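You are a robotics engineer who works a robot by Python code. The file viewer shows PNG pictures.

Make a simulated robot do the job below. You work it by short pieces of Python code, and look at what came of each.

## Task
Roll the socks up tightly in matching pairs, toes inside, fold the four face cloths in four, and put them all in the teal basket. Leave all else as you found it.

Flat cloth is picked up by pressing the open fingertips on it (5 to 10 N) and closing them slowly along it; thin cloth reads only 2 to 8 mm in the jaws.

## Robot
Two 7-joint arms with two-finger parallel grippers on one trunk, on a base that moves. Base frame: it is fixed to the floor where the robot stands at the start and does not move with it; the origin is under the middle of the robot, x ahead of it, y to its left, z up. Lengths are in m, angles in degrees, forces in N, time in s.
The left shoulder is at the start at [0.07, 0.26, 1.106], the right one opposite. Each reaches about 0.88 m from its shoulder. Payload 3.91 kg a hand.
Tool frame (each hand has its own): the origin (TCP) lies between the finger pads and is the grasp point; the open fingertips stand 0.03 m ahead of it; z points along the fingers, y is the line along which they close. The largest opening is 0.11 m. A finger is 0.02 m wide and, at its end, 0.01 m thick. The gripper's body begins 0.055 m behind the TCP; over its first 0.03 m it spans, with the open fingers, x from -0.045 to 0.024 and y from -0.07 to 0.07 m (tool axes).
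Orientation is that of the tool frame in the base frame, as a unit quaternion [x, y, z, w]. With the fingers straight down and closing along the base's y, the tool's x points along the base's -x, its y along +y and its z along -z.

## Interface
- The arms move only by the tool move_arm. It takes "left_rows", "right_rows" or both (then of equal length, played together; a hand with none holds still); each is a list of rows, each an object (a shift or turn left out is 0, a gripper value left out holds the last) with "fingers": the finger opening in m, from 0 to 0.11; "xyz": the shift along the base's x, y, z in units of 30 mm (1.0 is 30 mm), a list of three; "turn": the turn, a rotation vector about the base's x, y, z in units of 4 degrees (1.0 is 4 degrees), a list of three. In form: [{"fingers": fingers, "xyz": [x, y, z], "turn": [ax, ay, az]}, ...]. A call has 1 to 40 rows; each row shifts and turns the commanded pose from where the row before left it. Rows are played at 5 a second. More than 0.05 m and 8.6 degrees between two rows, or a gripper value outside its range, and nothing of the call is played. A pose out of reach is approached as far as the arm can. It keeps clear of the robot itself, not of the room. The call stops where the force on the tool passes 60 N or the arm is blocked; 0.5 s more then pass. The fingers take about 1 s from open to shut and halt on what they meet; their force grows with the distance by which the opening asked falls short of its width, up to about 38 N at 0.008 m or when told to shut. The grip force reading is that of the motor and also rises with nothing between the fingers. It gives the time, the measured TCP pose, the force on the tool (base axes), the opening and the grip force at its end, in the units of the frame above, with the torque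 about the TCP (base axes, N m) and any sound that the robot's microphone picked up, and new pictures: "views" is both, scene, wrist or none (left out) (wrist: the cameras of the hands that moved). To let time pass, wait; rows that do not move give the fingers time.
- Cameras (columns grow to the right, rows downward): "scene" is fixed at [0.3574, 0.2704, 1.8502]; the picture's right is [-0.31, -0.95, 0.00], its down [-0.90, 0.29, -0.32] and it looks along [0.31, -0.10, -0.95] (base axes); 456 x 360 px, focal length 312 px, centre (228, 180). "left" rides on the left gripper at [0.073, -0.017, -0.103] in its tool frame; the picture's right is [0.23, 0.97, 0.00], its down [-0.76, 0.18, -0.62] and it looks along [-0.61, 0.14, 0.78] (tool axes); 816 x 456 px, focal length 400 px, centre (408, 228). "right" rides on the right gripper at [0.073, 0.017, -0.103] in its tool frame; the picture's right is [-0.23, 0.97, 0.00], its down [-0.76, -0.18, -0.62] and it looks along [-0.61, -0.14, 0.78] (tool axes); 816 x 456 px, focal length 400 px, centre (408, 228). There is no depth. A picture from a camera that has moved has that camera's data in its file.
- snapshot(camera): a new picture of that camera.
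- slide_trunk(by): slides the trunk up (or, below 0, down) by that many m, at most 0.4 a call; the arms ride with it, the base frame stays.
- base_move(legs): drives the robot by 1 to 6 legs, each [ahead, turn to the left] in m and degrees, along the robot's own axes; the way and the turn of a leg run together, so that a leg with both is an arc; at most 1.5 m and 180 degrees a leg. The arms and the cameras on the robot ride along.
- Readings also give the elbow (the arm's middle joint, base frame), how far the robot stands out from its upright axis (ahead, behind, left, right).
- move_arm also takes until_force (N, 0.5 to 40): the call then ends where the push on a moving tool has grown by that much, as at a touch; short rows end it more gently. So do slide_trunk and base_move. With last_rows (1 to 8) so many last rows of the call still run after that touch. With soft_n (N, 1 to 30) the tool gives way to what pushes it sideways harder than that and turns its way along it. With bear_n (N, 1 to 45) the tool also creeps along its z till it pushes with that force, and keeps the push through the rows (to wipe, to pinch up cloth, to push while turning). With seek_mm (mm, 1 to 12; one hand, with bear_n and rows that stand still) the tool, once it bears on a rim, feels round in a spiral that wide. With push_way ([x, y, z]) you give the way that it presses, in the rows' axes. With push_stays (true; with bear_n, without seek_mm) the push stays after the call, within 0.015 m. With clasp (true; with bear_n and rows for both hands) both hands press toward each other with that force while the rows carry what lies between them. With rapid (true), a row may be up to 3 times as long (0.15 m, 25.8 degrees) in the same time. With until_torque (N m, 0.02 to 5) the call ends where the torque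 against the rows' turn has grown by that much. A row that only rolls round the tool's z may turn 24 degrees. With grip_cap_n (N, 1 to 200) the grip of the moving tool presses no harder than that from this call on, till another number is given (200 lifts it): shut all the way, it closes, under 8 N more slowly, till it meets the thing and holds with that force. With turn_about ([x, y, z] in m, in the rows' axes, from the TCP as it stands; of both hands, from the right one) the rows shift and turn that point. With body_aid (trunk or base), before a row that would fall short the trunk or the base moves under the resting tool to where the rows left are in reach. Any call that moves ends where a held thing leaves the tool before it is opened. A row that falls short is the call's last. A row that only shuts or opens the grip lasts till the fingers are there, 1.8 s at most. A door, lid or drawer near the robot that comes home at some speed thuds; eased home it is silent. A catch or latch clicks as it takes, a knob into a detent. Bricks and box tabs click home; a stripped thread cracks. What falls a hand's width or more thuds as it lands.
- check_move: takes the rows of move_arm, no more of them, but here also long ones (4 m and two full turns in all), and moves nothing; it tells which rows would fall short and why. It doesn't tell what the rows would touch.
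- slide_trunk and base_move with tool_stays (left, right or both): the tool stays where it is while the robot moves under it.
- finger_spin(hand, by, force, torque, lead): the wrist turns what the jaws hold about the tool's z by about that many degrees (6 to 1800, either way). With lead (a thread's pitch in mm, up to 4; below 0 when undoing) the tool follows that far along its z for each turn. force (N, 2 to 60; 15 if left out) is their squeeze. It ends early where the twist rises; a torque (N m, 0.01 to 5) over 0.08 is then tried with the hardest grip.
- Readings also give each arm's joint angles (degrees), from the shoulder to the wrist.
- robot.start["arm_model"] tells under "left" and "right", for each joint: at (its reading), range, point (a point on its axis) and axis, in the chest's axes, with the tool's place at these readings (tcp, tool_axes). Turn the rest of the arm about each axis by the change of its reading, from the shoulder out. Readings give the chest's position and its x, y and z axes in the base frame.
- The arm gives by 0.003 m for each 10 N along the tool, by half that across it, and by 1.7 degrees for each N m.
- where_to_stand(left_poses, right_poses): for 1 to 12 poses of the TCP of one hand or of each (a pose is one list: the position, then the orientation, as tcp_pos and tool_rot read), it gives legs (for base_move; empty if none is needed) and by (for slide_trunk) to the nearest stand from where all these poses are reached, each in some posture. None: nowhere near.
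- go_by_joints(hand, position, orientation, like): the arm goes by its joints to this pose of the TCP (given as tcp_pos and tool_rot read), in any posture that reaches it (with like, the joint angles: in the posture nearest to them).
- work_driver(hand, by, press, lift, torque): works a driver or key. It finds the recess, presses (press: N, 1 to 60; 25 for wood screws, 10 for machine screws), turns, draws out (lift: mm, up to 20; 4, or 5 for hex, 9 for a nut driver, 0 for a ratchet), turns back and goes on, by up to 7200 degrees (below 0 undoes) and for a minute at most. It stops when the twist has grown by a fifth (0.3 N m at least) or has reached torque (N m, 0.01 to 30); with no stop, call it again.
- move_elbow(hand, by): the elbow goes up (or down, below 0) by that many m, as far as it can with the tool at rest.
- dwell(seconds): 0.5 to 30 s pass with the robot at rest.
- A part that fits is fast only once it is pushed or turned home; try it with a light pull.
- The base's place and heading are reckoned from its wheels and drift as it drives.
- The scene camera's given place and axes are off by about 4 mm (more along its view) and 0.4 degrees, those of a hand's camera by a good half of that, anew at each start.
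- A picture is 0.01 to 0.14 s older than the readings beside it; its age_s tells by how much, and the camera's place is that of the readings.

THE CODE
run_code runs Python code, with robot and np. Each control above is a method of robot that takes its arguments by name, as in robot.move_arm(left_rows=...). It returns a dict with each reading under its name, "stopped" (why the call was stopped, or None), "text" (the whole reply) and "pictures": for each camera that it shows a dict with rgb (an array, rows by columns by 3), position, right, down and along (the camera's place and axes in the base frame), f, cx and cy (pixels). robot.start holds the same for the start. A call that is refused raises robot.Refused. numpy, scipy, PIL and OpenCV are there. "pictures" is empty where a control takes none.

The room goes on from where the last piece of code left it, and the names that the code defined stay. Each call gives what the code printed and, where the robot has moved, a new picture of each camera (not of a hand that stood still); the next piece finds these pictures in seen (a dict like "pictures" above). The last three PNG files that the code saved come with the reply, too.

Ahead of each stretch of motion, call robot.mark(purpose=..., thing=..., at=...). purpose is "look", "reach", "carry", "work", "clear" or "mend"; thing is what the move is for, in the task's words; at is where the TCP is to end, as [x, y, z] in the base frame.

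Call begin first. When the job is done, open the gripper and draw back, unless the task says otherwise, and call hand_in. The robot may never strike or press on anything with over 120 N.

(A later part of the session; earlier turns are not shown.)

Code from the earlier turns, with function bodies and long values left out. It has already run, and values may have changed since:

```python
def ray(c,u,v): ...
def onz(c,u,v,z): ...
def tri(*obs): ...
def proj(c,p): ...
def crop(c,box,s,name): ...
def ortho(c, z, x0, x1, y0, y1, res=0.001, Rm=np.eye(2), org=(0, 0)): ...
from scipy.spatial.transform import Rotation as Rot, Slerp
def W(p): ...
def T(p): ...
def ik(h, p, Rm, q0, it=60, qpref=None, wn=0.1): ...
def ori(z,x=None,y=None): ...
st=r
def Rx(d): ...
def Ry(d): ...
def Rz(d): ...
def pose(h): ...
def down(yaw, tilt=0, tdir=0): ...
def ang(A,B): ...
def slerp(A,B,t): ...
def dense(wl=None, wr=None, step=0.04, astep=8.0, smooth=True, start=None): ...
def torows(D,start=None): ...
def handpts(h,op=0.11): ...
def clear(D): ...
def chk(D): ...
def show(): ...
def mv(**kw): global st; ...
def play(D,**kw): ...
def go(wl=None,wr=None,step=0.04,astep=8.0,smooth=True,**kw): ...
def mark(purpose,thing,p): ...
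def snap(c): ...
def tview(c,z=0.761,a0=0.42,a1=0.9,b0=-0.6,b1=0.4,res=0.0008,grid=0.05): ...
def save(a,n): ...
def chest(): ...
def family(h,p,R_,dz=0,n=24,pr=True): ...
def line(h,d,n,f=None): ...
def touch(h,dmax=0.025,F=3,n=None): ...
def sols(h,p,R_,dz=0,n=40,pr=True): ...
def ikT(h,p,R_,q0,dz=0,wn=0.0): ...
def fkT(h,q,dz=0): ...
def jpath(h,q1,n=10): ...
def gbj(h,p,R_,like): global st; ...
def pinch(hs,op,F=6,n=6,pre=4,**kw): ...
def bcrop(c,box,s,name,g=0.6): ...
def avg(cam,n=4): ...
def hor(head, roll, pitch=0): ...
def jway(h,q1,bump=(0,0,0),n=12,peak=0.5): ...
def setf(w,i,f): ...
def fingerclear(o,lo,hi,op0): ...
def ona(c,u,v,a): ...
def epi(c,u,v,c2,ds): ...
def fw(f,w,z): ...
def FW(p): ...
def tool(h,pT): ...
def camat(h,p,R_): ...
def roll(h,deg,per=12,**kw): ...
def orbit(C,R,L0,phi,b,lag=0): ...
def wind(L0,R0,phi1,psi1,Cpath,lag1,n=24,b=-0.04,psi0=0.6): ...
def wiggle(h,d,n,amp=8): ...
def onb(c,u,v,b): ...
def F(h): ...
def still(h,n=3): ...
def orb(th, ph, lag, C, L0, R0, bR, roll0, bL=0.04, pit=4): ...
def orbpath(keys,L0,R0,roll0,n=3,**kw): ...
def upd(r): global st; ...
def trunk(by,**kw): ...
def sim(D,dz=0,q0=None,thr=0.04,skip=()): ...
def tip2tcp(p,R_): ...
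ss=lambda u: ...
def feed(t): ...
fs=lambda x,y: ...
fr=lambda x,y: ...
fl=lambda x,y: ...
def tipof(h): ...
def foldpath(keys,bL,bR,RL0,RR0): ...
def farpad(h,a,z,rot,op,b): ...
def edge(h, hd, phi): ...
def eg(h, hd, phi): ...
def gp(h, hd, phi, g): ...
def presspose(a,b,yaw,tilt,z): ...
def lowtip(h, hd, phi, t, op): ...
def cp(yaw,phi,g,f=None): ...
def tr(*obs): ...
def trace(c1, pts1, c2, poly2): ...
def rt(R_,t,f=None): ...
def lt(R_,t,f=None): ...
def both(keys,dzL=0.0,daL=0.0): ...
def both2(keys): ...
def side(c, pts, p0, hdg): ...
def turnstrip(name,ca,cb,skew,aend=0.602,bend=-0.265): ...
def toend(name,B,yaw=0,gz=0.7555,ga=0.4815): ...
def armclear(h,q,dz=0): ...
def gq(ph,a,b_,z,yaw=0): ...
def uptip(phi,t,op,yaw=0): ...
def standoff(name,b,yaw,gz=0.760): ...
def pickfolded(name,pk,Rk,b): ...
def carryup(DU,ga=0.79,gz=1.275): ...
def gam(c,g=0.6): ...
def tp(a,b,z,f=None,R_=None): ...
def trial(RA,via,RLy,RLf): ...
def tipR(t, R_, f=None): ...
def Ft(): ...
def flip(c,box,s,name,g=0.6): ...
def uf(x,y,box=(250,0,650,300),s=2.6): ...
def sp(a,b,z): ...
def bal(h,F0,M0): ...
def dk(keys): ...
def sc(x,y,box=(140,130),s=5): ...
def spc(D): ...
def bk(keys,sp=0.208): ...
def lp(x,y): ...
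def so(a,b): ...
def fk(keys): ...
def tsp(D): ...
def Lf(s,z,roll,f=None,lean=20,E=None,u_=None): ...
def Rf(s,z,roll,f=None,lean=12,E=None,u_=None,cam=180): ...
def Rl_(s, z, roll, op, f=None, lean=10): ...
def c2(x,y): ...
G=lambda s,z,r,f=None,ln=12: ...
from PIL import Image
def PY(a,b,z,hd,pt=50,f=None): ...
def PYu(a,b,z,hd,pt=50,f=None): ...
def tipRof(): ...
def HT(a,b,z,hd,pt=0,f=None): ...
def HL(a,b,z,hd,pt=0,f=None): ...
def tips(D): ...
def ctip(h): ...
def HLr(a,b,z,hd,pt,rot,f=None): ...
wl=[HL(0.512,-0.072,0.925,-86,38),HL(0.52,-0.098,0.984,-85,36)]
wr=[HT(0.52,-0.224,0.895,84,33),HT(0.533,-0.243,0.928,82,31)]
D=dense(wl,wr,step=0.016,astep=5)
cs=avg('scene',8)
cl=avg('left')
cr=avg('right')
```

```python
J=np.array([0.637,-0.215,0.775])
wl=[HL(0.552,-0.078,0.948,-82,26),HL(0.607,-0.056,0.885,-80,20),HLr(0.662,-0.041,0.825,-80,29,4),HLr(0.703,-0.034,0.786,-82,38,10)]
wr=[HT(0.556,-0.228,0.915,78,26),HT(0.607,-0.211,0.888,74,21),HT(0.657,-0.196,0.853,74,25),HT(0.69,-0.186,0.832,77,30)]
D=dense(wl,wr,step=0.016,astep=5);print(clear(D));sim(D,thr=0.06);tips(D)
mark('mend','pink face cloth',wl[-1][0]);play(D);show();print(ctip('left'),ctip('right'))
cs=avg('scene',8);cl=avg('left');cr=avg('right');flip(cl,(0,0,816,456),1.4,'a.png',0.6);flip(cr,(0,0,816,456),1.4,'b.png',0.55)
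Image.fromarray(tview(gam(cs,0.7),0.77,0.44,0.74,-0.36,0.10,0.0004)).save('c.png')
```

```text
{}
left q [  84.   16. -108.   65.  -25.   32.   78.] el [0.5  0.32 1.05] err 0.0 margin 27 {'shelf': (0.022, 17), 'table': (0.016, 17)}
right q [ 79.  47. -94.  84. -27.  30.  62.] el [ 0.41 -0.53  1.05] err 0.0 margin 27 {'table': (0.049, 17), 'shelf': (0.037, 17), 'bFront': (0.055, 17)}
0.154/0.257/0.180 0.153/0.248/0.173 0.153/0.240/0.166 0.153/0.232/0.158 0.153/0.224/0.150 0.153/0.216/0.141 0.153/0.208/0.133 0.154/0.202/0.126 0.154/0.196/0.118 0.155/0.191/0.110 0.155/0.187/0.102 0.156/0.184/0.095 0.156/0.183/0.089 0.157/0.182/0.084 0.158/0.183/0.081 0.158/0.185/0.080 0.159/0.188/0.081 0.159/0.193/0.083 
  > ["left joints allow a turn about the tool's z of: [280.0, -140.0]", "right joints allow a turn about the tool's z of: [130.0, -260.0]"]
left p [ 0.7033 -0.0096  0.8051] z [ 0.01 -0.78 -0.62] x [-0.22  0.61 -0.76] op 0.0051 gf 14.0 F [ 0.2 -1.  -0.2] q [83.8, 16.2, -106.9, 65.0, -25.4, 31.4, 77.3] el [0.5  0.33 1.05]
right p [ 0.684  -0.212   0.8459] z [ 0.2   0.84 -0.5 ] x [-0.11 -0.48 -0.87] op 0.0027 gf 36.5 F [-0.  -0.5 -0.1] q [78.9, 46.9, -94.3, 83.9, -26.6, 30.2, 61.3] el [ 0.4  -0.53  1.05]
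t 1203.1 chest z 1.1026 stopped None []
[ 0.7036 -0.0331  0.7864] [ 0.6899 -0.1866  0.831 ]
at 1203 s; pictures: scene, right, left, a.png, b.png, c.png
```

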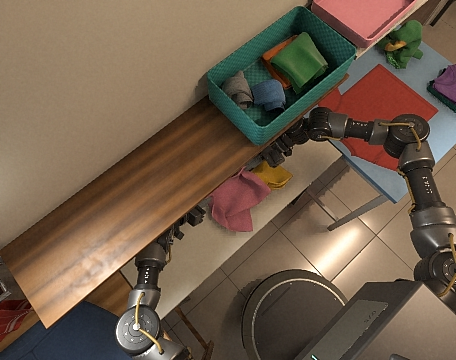

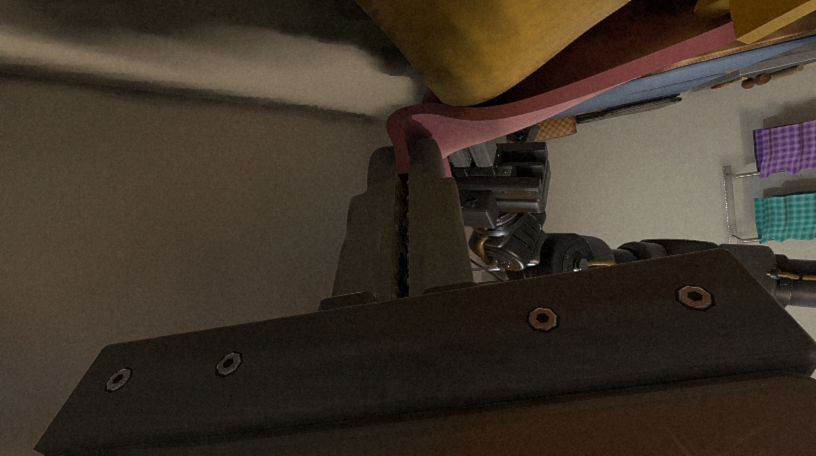

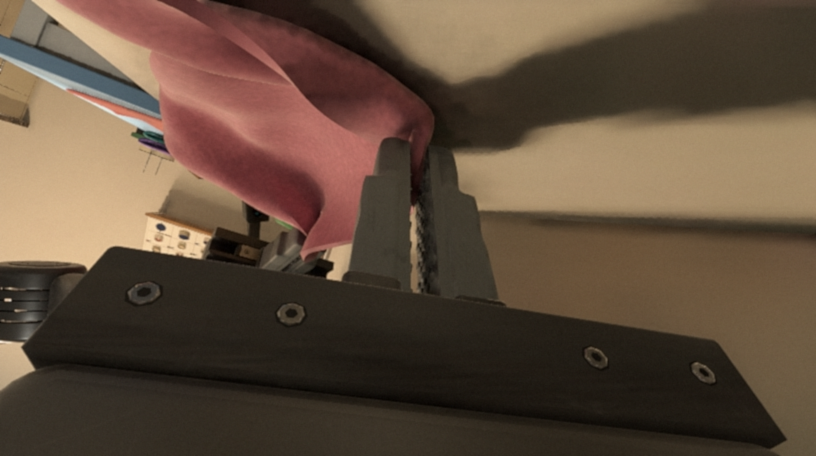

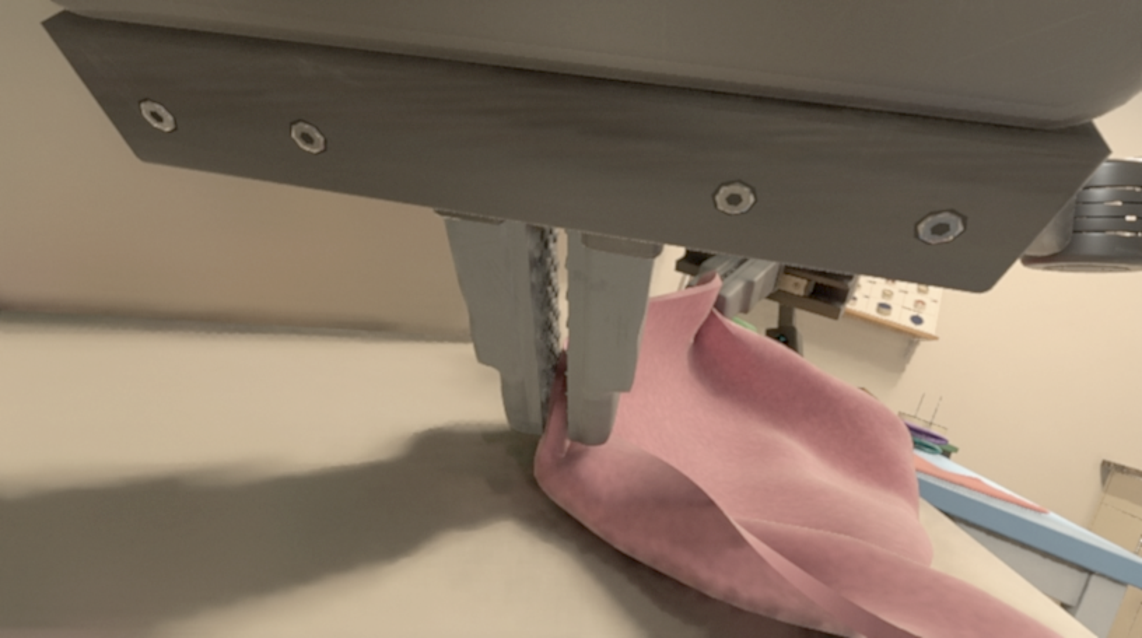

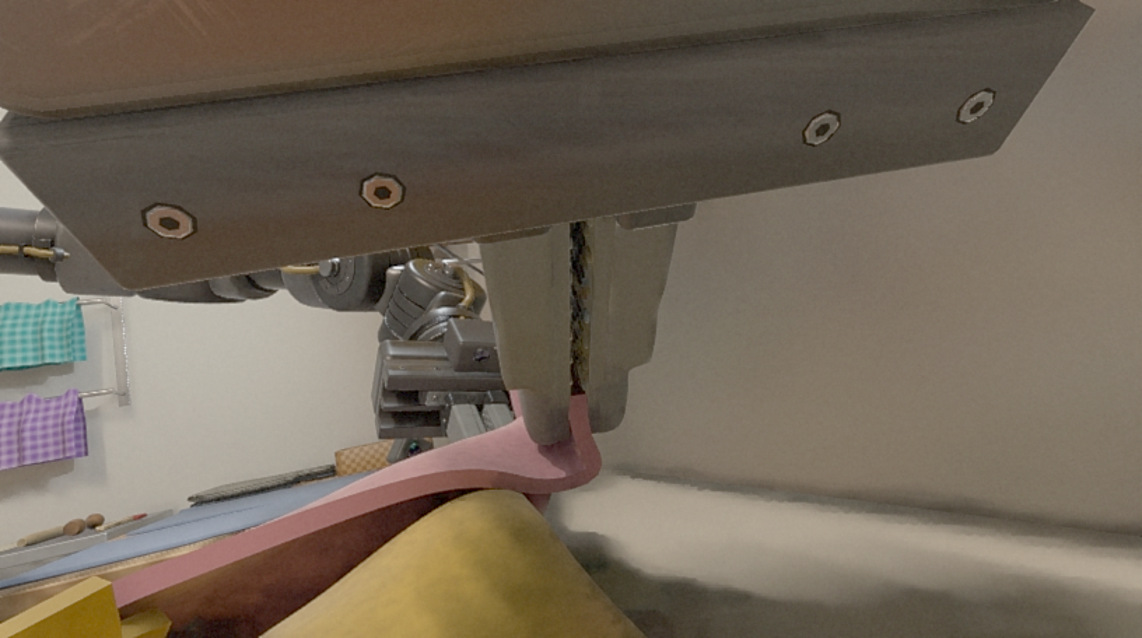

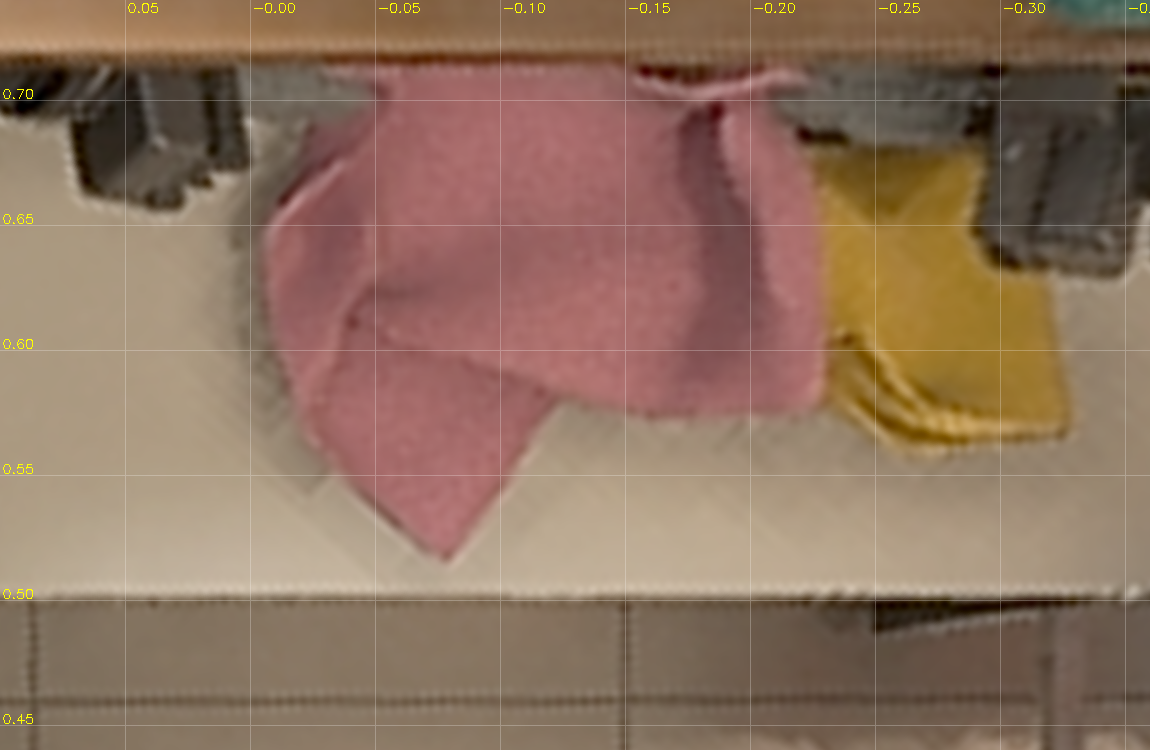

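```python
pL,RL_=pose('left')
mark('clear','pink face cloth',pL+[0,0.035,0.025])
mv(left_rows=[{'fingers':0.02},{'fingers':0.03}])
Rn=hor(-82,180,40)
go([(pL+[0.0,0.016,0.012],slerp(RL_,Rn,0.4),0.034),HL(0.70,0.005,0.808,-82,40,0.034)],None,step=0.012);show()
cs=avg('scene',8);cl=avg('left');cr=avg('right');flip(cl,(100,0,600,300),2.4,'a.png',0.6);flip(cr,(200,0,700,300),2.4,'b.png',0.55)
Image.fromarray(tview(gam(cs,0.7),0.77,0.44,0.74,-0.36,0.10,0.0004)).save('c.png');clA=cl
```

```text
> ["left joints allow a turn about the tool's z of: [280.0, -140.0]"]
  > ["left joints allow a turn about the tool's z of: [270.0, -130.0]"]
left p [0.6968 0.0283 0.8279] z [ 0.11 -0.76 -0.64] x [-0.09  0.64 -0.76] op 0.0343 gf 0.0 F [-0.  -1.3  0. ] q [88.3, 23.8, -109.5, 77.6, -22.8, 22.5, 73.7] el [0.49 0.37 1.08]
right p [ 0.684  -0.2118  0.8459] z [ 0.2   0.84 -0.5 ] x [-0.11 -0.48 -0.87] op 0.0027 gf 36.6 F [-0.  -0.8 -0.2] q [78.9, 46.9, -94.3, 84.0, -26.7, 30.1, 61.4] el [ 0.4  -0.53  1.05]
t 1209.9 chest z 1.1019 stopped None []
at 1210 s; pictures: scene, left, a.png, b.png, c.png
```

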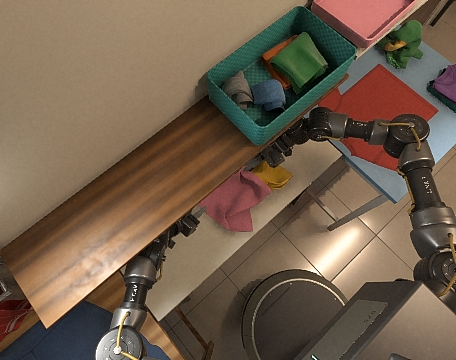

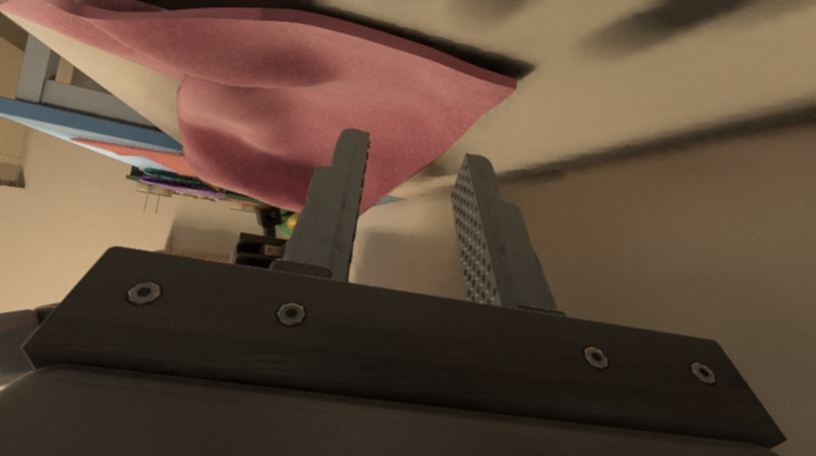

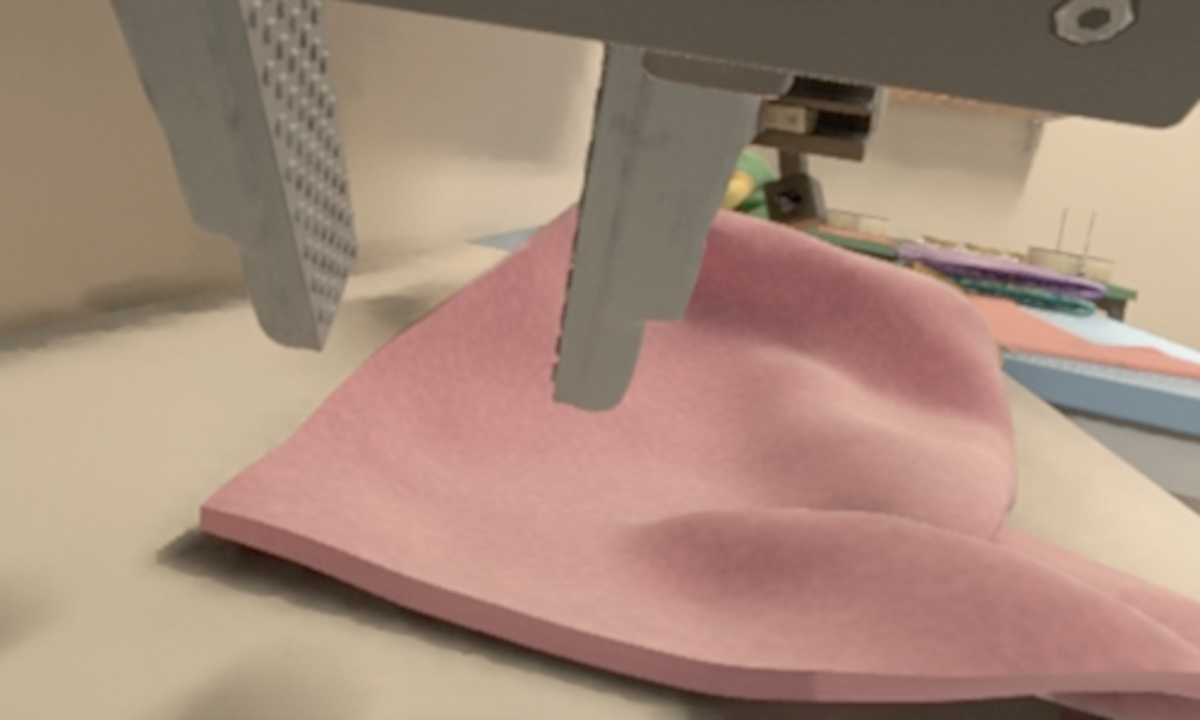

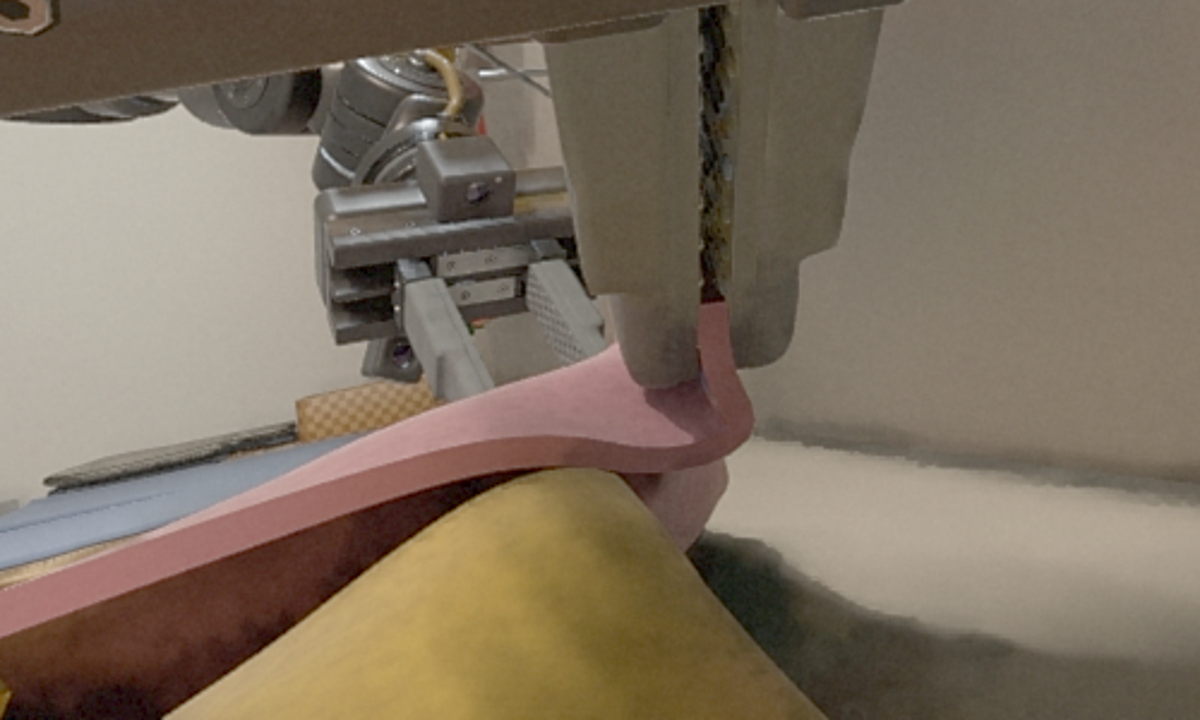

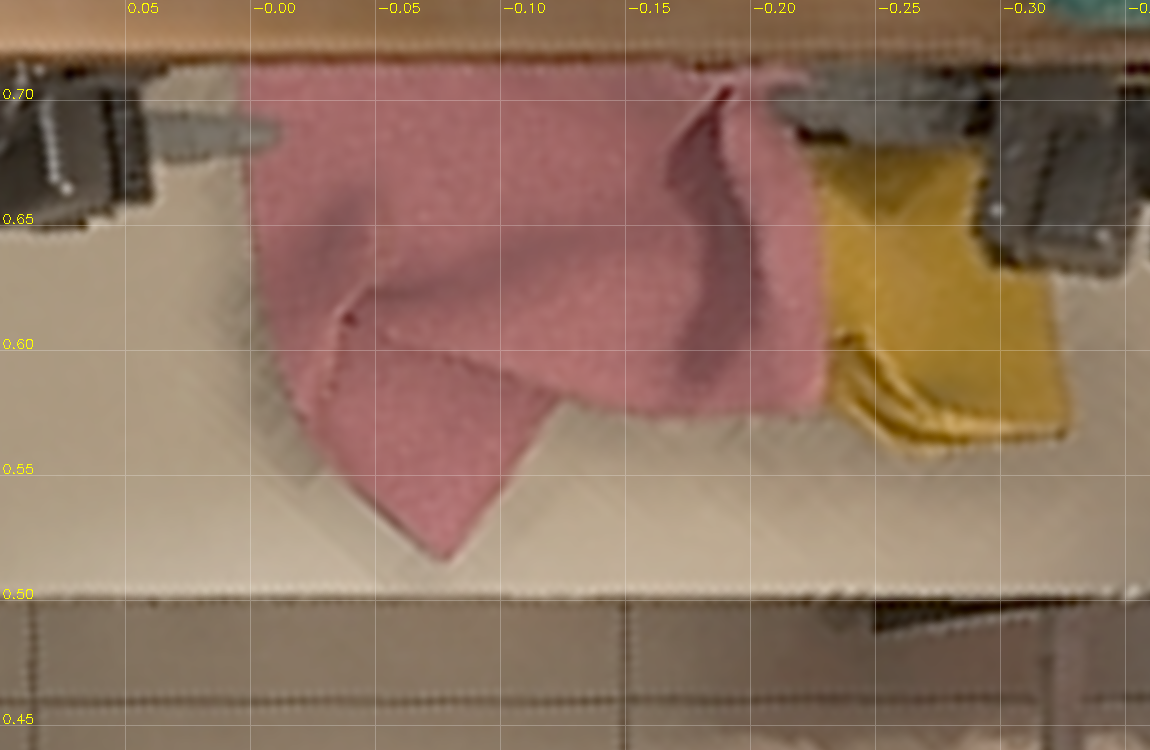

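```python
for z in (0.764,0.767,0.770):print(z,T(onz(clA,515,87,z)).round(4),T(onz(clA,430,165,z)).round(4),T(onz(clA,400,40,z)).round(4))
print('shadow',T(onz(clA,533,69,0.761)).round(4))
Image.fromarray(tview(gam(clA,0.6),0.767,0.62,0.78,-0.12,0.05,0.0002,0.02)).save('a.png')
for hd,pt in ((-60,46),(-55,50),(-50,52),(-65,45)):
    Rq=hor(hd,180,pt);w=[tipR((0.712,-0.002,0.79),Rq),tipR((0.712,-0.004,0.763),Rq)]
    D=dense(w,None,step=0.01);print(hd,pt,clear(D),end=' ');sim(D,thr=0.06)
```

```text
0.764 [ 0.7426 -0.0037  0.764 ] [ 0.7718 -0.1954  0.764 ] [0.6882 0.0041 0.764 ]
0.767 [0.7394 0.0025 0.767 ] [ 0.7674 -0.1816  0.767 ] [0.6872 0.0099 0.767 ]
0.77 [0.7362 0.0086 0.77  ] [ 0.763  -0.1678  0.77  ] [0.6861 0.0158 0.77  ]
shadow [0.7424 0.0092 0.761 ]
-60 46 {} left q [  85.   20. -108.   83.  -26.   -4.   91.] el [0.49 0.35 1.06] err 0.0 margin 39 {'table': (-0.0, 5), 'shelf': (0.009, 0)}
-55 50 {} left q [  87.   18. -108.   83.  -31.   -7.   98.] el [0.5  0.34 1.07] err 0.0 margin 38 {'table': (-0.001, 6), 'shelf': (0.001, 3)}
-50 52 {} left q [  88.   17. -108.   84.  -35.  -11.  104.] el [0.5  0.33 1.08] err 0.0 margin 39 {'table': (-0.001, 6), 'shelf': (-0.003, 3)}
-65 45 {('left', 'table'): (0.028, 4)} left q [  85.   21. -108.   81.  -25.    2.   86.] el [0.49 0.35 1.06] err 0.0 margin 39 {'table': (0.0, 4), 'shelf': (0.009, 0)}
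at 1210 s; pictures: a.png
```

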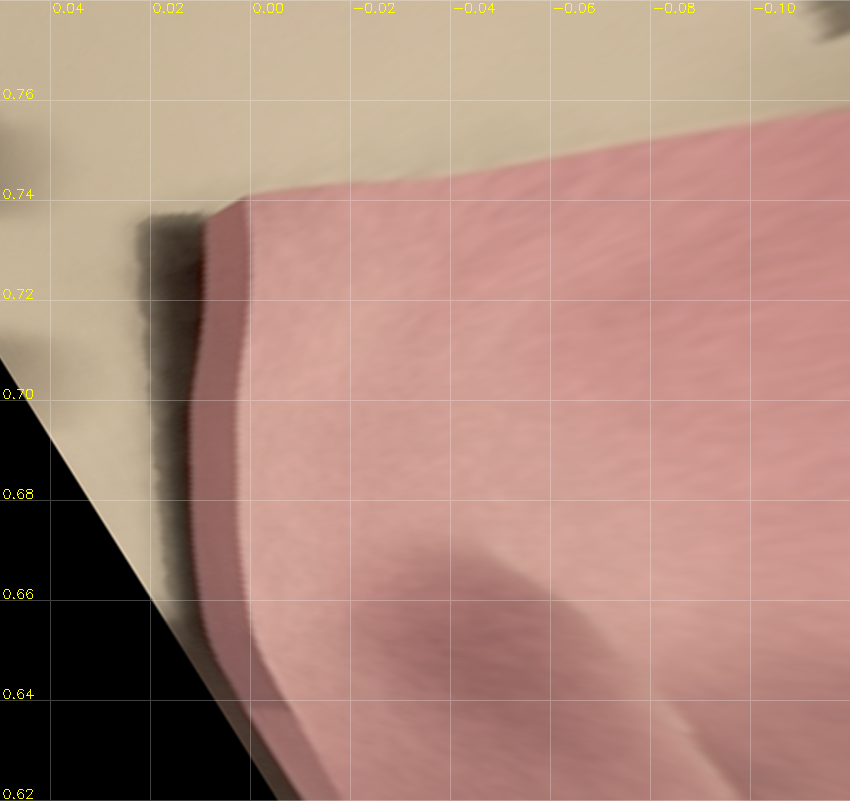

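```python
def Rq_(hd,pt,roll):
    R_=hor(hd,180,pt);ax=Rz(hd)@np.array([1.,0,0])
    return Rot.from_rotvec(np.radians(roll)*ax).as_matrix()@R_
Rq=Rq_(-62,42,-2.8);print(Rq[:,1].round(3))
w=[tipR((0.722,-0.004,0.785),Rq,0.036),tipR((0.7273,-0.009,0.770),Rq,0.036)]
D=dense(w,None,step=0.008,astep=5);print(clear(D));sim(D,thr=0.06)
```

```text
[ 0.882  0.469 -0.049]
{('left', 'table'): (0.029, 6)}
left q [  84.   21. -106.   78.  -23.    4.   88.] el [0.49 0.35 1.05] err 0.0 margin 39 {'table': (0.007, 6), 'shelf': (0.011, 0)}
at 1210 s; pictures: none, as the robot has not moved
```

```python
def tipLow(h):
    p,R_=pose(h);return p+R_@np.array([0.01,0,0.03])
mark('mend','pink face cloth',w[-1][0]);play(D)
F0=np.array(st['left_wrist_force']);M0=np.array(st['left_moment']);print(tipLow('left'))
c1=avg('left')
mv(left_rows=line('left',(0,0,-0.005),1)+[{},{},{},{}],bear_n=7,push_way=[0,0,-1]);print(tipLow('left'))
p,R_=pose('left');F=T(np.array(st['left_wrist_force'])-F0);M=T(np.array(st['left_moment'])-M0);M2=M-np.cross(R_@np.array([0.01,0,0.03]),F);ax=np.cross(R_[:,1],[0,0,1.]);ax/=np.linalg.norm(ax);print(F,M2@ax/F[2]);show()
cl=avg('left');flip(c1,(200,0,620,280),2.8,'a.png',0.6);flip(cl,(200,0,620,280),2.8,'b.png',0.6)
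```

```text
> ["left joints allow a turn about the tool's z of: [280.0, -150.0]"]
[ 0.7273 -0.0089  0.7699]
  > ["left joints allow a turn about the tool's z of: [280.0, -160.0]"]
[ 0.7274 -0.0089  0.7624]
[0.3848 1.141  6.    ] -0.019734898867212292
left p [0.7213 0.0056 0.7898] z [ 0.32 -0.67 -0.67] x [-0.34  0.57 -0.74] op 0.0371 gf 0.1 F [0.6 0.5 6.3] q [82.3, 20.4, -105.1, 76.8, -23.4, 4.0, 86.1] el [0.49 0.35 1.04]
right p [ 0.6835 -0.2118  0.8462] z [ 0.2   0.84 -0.5 ] x [-0.11 -0.48 -0.87] op 0.0027 gf 35.9 F [-0.  -0.5 -0.4] q [78.9, 46.9, -94.3, 83.9, -26.7, 30.1, 61.4] el [ 0.4  -0.53  1.05]
t 1213.1 chest z 1.1019 stopped None []
at 1213 s; pictures: scene, left, a.png, b.png
```

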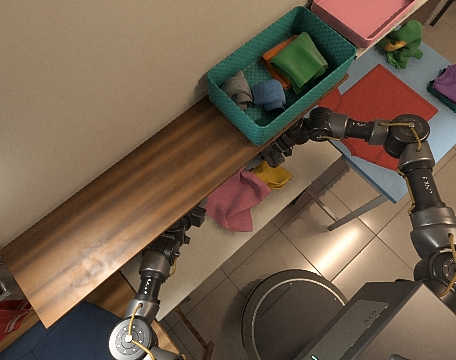

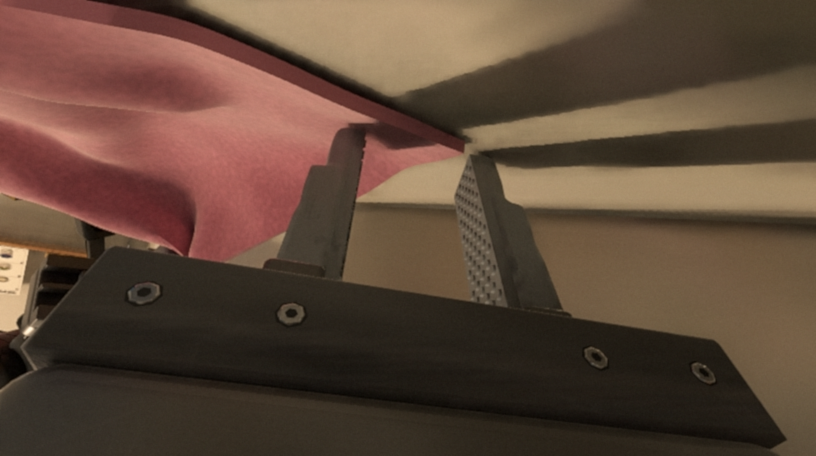

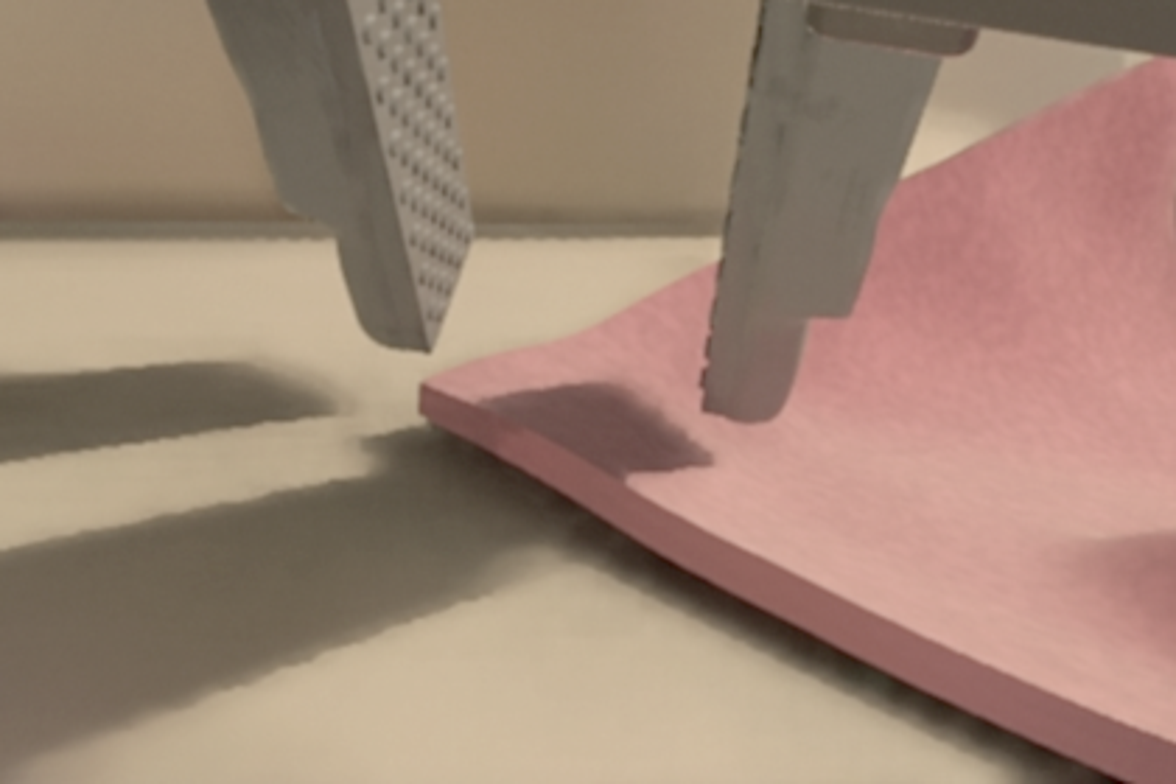

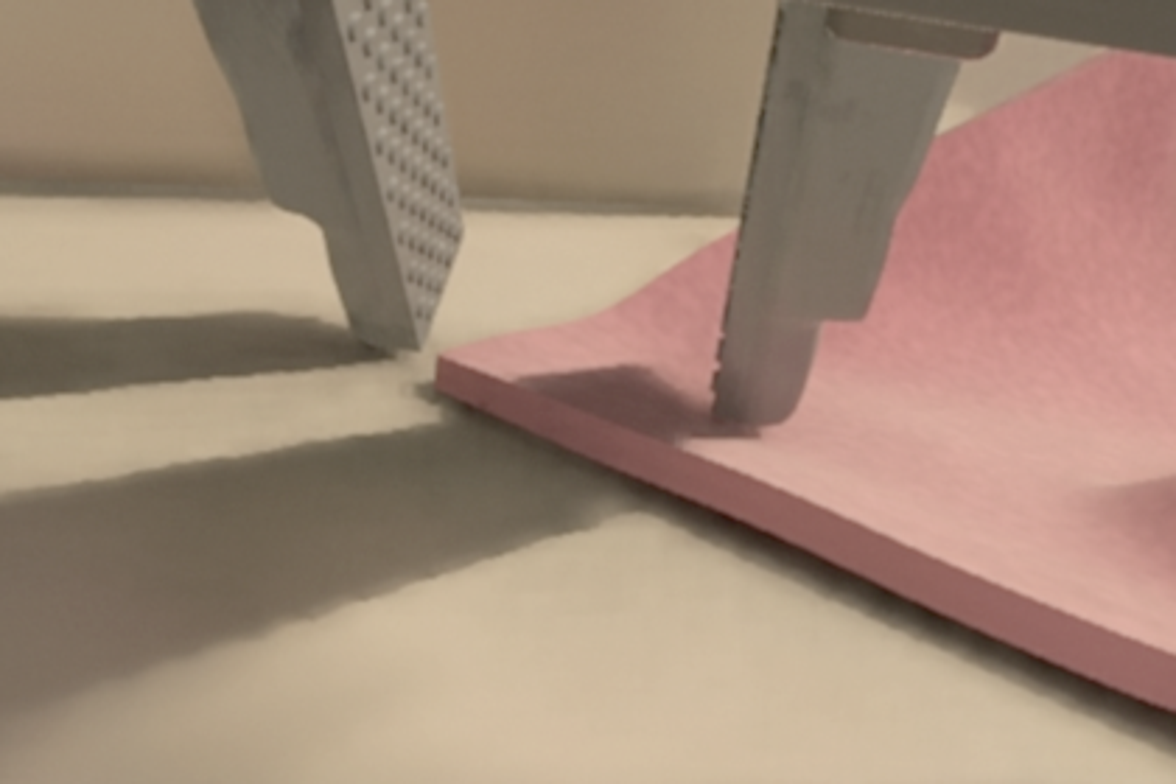

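```python
def uf(x,y,box=(200,0,620,280),s=2.8): return (box[2]-x/s-0.5,box[3]-y/s-0.5)
print(tr((clA,514.5,87.5),(cl,*uf(438,357))),tr((c1,*uf(421,384)),(clA,514.5,88.5)))
for z in (0.762,0.764,0.766):print(z,T(onz(cl,*uf(438,357),z)).round(4),T(onz(cl,*uf(438,390),z-0.004)).round(4),T(onz(cl,*uf(600,318),z)).round(4),T(onz(cl,*uf(680,448),z)).round(4))
p,R_=pose('left')
for s in (1,-1):
    q=p+R_@np.array([0.01,s*0.0185,0.03]);u_,v_=proj(cl,W(q));print(q.round(4),((620-u_-0.5)*2.8).round(),((280-v_-0.5)*2.8).round())
```

```text
(array([0.7408, 0.0008, 0.7648]), [0.0015, 0.0015]) (array([0.7355, 0.0099, 0.7708]), [0.0004, 0.0004])
0.762 [ 0.7446 -0.0024  0.762 ] [ 0.7431 -0.002   0.758 ] [ 0.7521 -0.0501  0.762 ] [ 0.7098 -0.0088  0.762 ]
0.764 [0.7402 0.0027 0.764 ] [0.7391 0.0026 0.76  ] [ 0.7473 -0.0428  0.764 ] [ 0.707  -0.0034  0.764 ]
0.766 [0.7358 0.0079 0.766 ] [0.7351 0.0073 0.762 ] [ 0.7425 -0.0355  0.766 ] [0.7042 0.002  0.766 ]
[ 0.7438 -0.0004  0.7615] 431.0 364.0
[ 0.7111 -0.0175  0.7633] 710.0 424.0
at 1213 s; pictures: none, as the robot has not moved
```

```python
Rq=Rq_(-62,42,-2.8)
w=[tipR((0.7273,-0.009,0.7675),Rq,0.037),tipR((0.7198,-0.005,0.768),Rq,0.043),tipR((0.7198,-0.005,0.7645),Rq,0.043)]
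go(w,None,step=0.004,smooth=False)
mv(left_rows=[{},{},{},{}],bear_n=7,push_way=[0,0,-1]);print(tipLow('left'),T(np.array(st['left_wrist_force'])-F0))
c1=avg('left')
pinch(['left'],0.043,F=7.5,n=7,pre=0,grip_cap_n=15)
print(st['left_opening'],st['left_finger_force'],tipLow('left'))
cl=avg('left');flip(c1,(200,0,620,280),2.8,'a.png',0.6);flip(cl,(200,0,620,280),2.8,'b.png',0.6)
```

```text
> ["left joints allow a turn about the tool's z of: [280.0, -140.0]"]
  > ["left joints allow a turn about the tool's z of: [280.0, -140.0]"]
[ 0.7196 -0.0054  0.7622] [-0.3644  0.9204  6.5   ]
  > ["left joints allow a turn about the tool's z of: [280.0, -140.0]"]
0.0041 17.2 [ 0.7193 -0.0061  0.7632]
at 1219 s; pictures: scene, left, a.png, b.png
```

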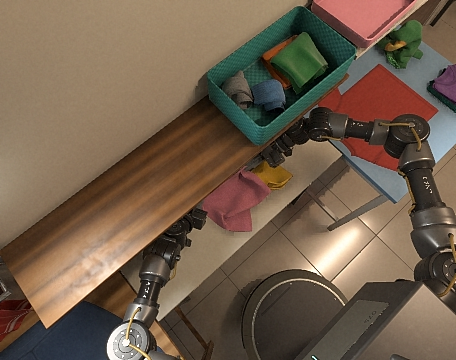

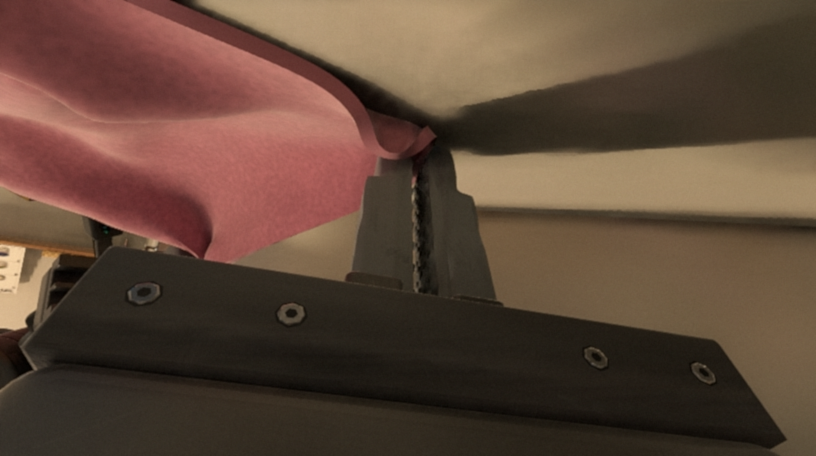

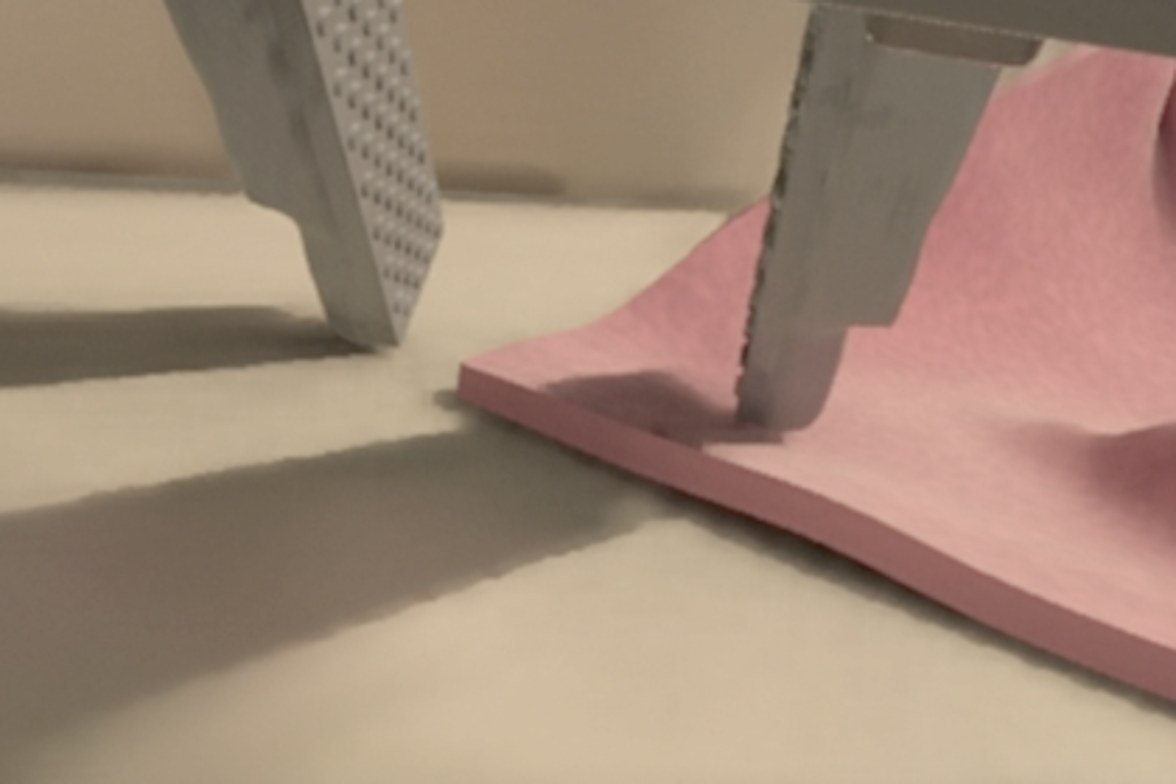

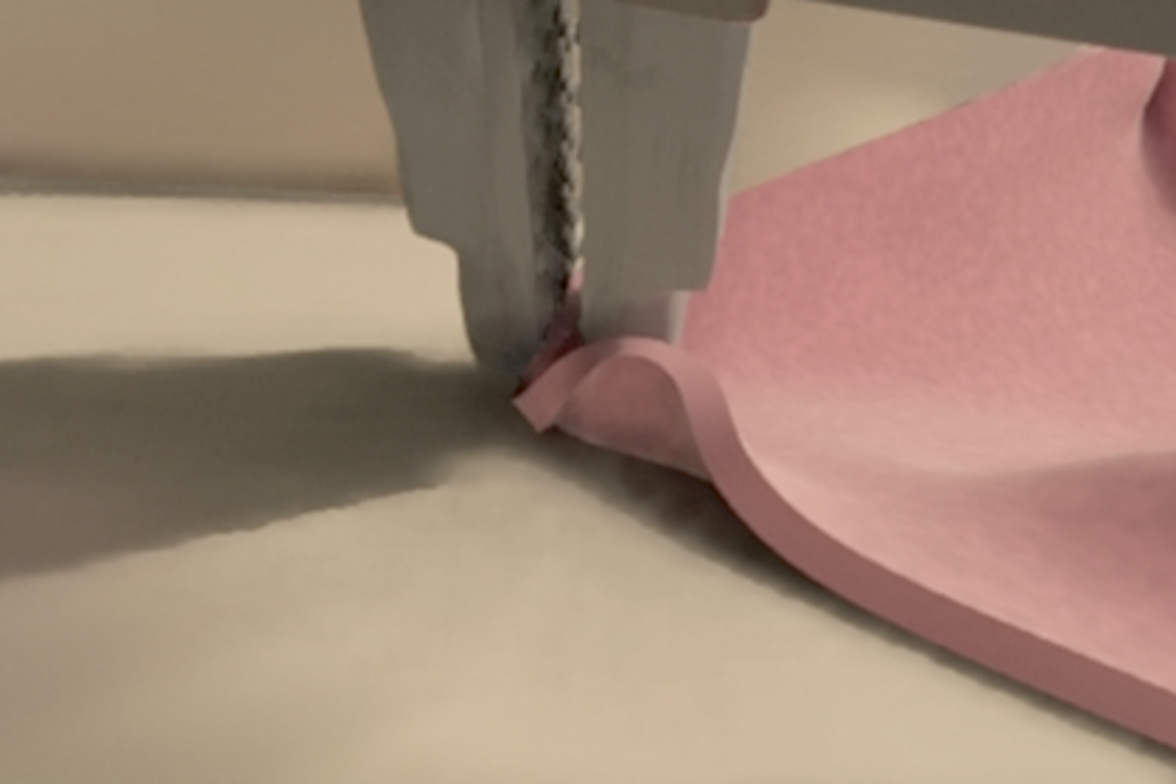

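```python
w=[tipR((0.718,-0.007,0.778),Rq),HL(0.71,-0.012,0.802,-68,34)]
D=dense(w,None,step=0.01,astep=5);print(clear(D));sim(D,thr=0.06)
mark('work','pink face cloth',w[-1][0]);play(D);show()
cs=avg('scene',8);cl=avg('left');cr=avg('right');flip(cl,(200,0,620,280),2.8,'a.png',0.6);flip(cr,(200,0,700,300),2.4,'b.png',0.55)
Image.fromarray(tview(gam(cs,0.7),0.77,0.44,0.74,-0.36,0.10,0.0004)).save('c.png')
```

```text
{('left', 'table'): (0.03, 0)}
left q [  81.   26. -103.   85.  -17.    5.   79.] el [0.48 0.39 1.04] err 0.0 margin 43 {'table': (0.009, 0), 'shelf': (0.035, 1)}
  > ["left joints allow a turn about the tool's z of: [270.0, -140.0]"]
left p [0.7007 0.0116 0.8147] z [ 0.3  -0.76 -0.57] x [-0.21  0.53 -0.82] op 0.0037 gf 15.5 F [ 0.4 -0.8  0.5] q [81.0, 26.1, -102.7, 84.2, -18.4, 4.7, 79.1] el [0.48 0.39 1.04]
right p [ 0.6839 -0.2118  0.8463] z [ 0.2   0.84 -0.5 ] x [-0.11 -0.48 -0.87] op 0.0027 gf 36.3 F [-0.1 -0.6 -0.3] q [79.0, 46.9, -94.3, 83.9, -26.7, 30.2, 61.4] el [ 0.4  -0.53  1.05]
t 1220.6 chest z 1.1019 stopped None []
at 1221 s; pictures: scene, left, a.png, b.png, c.png
```

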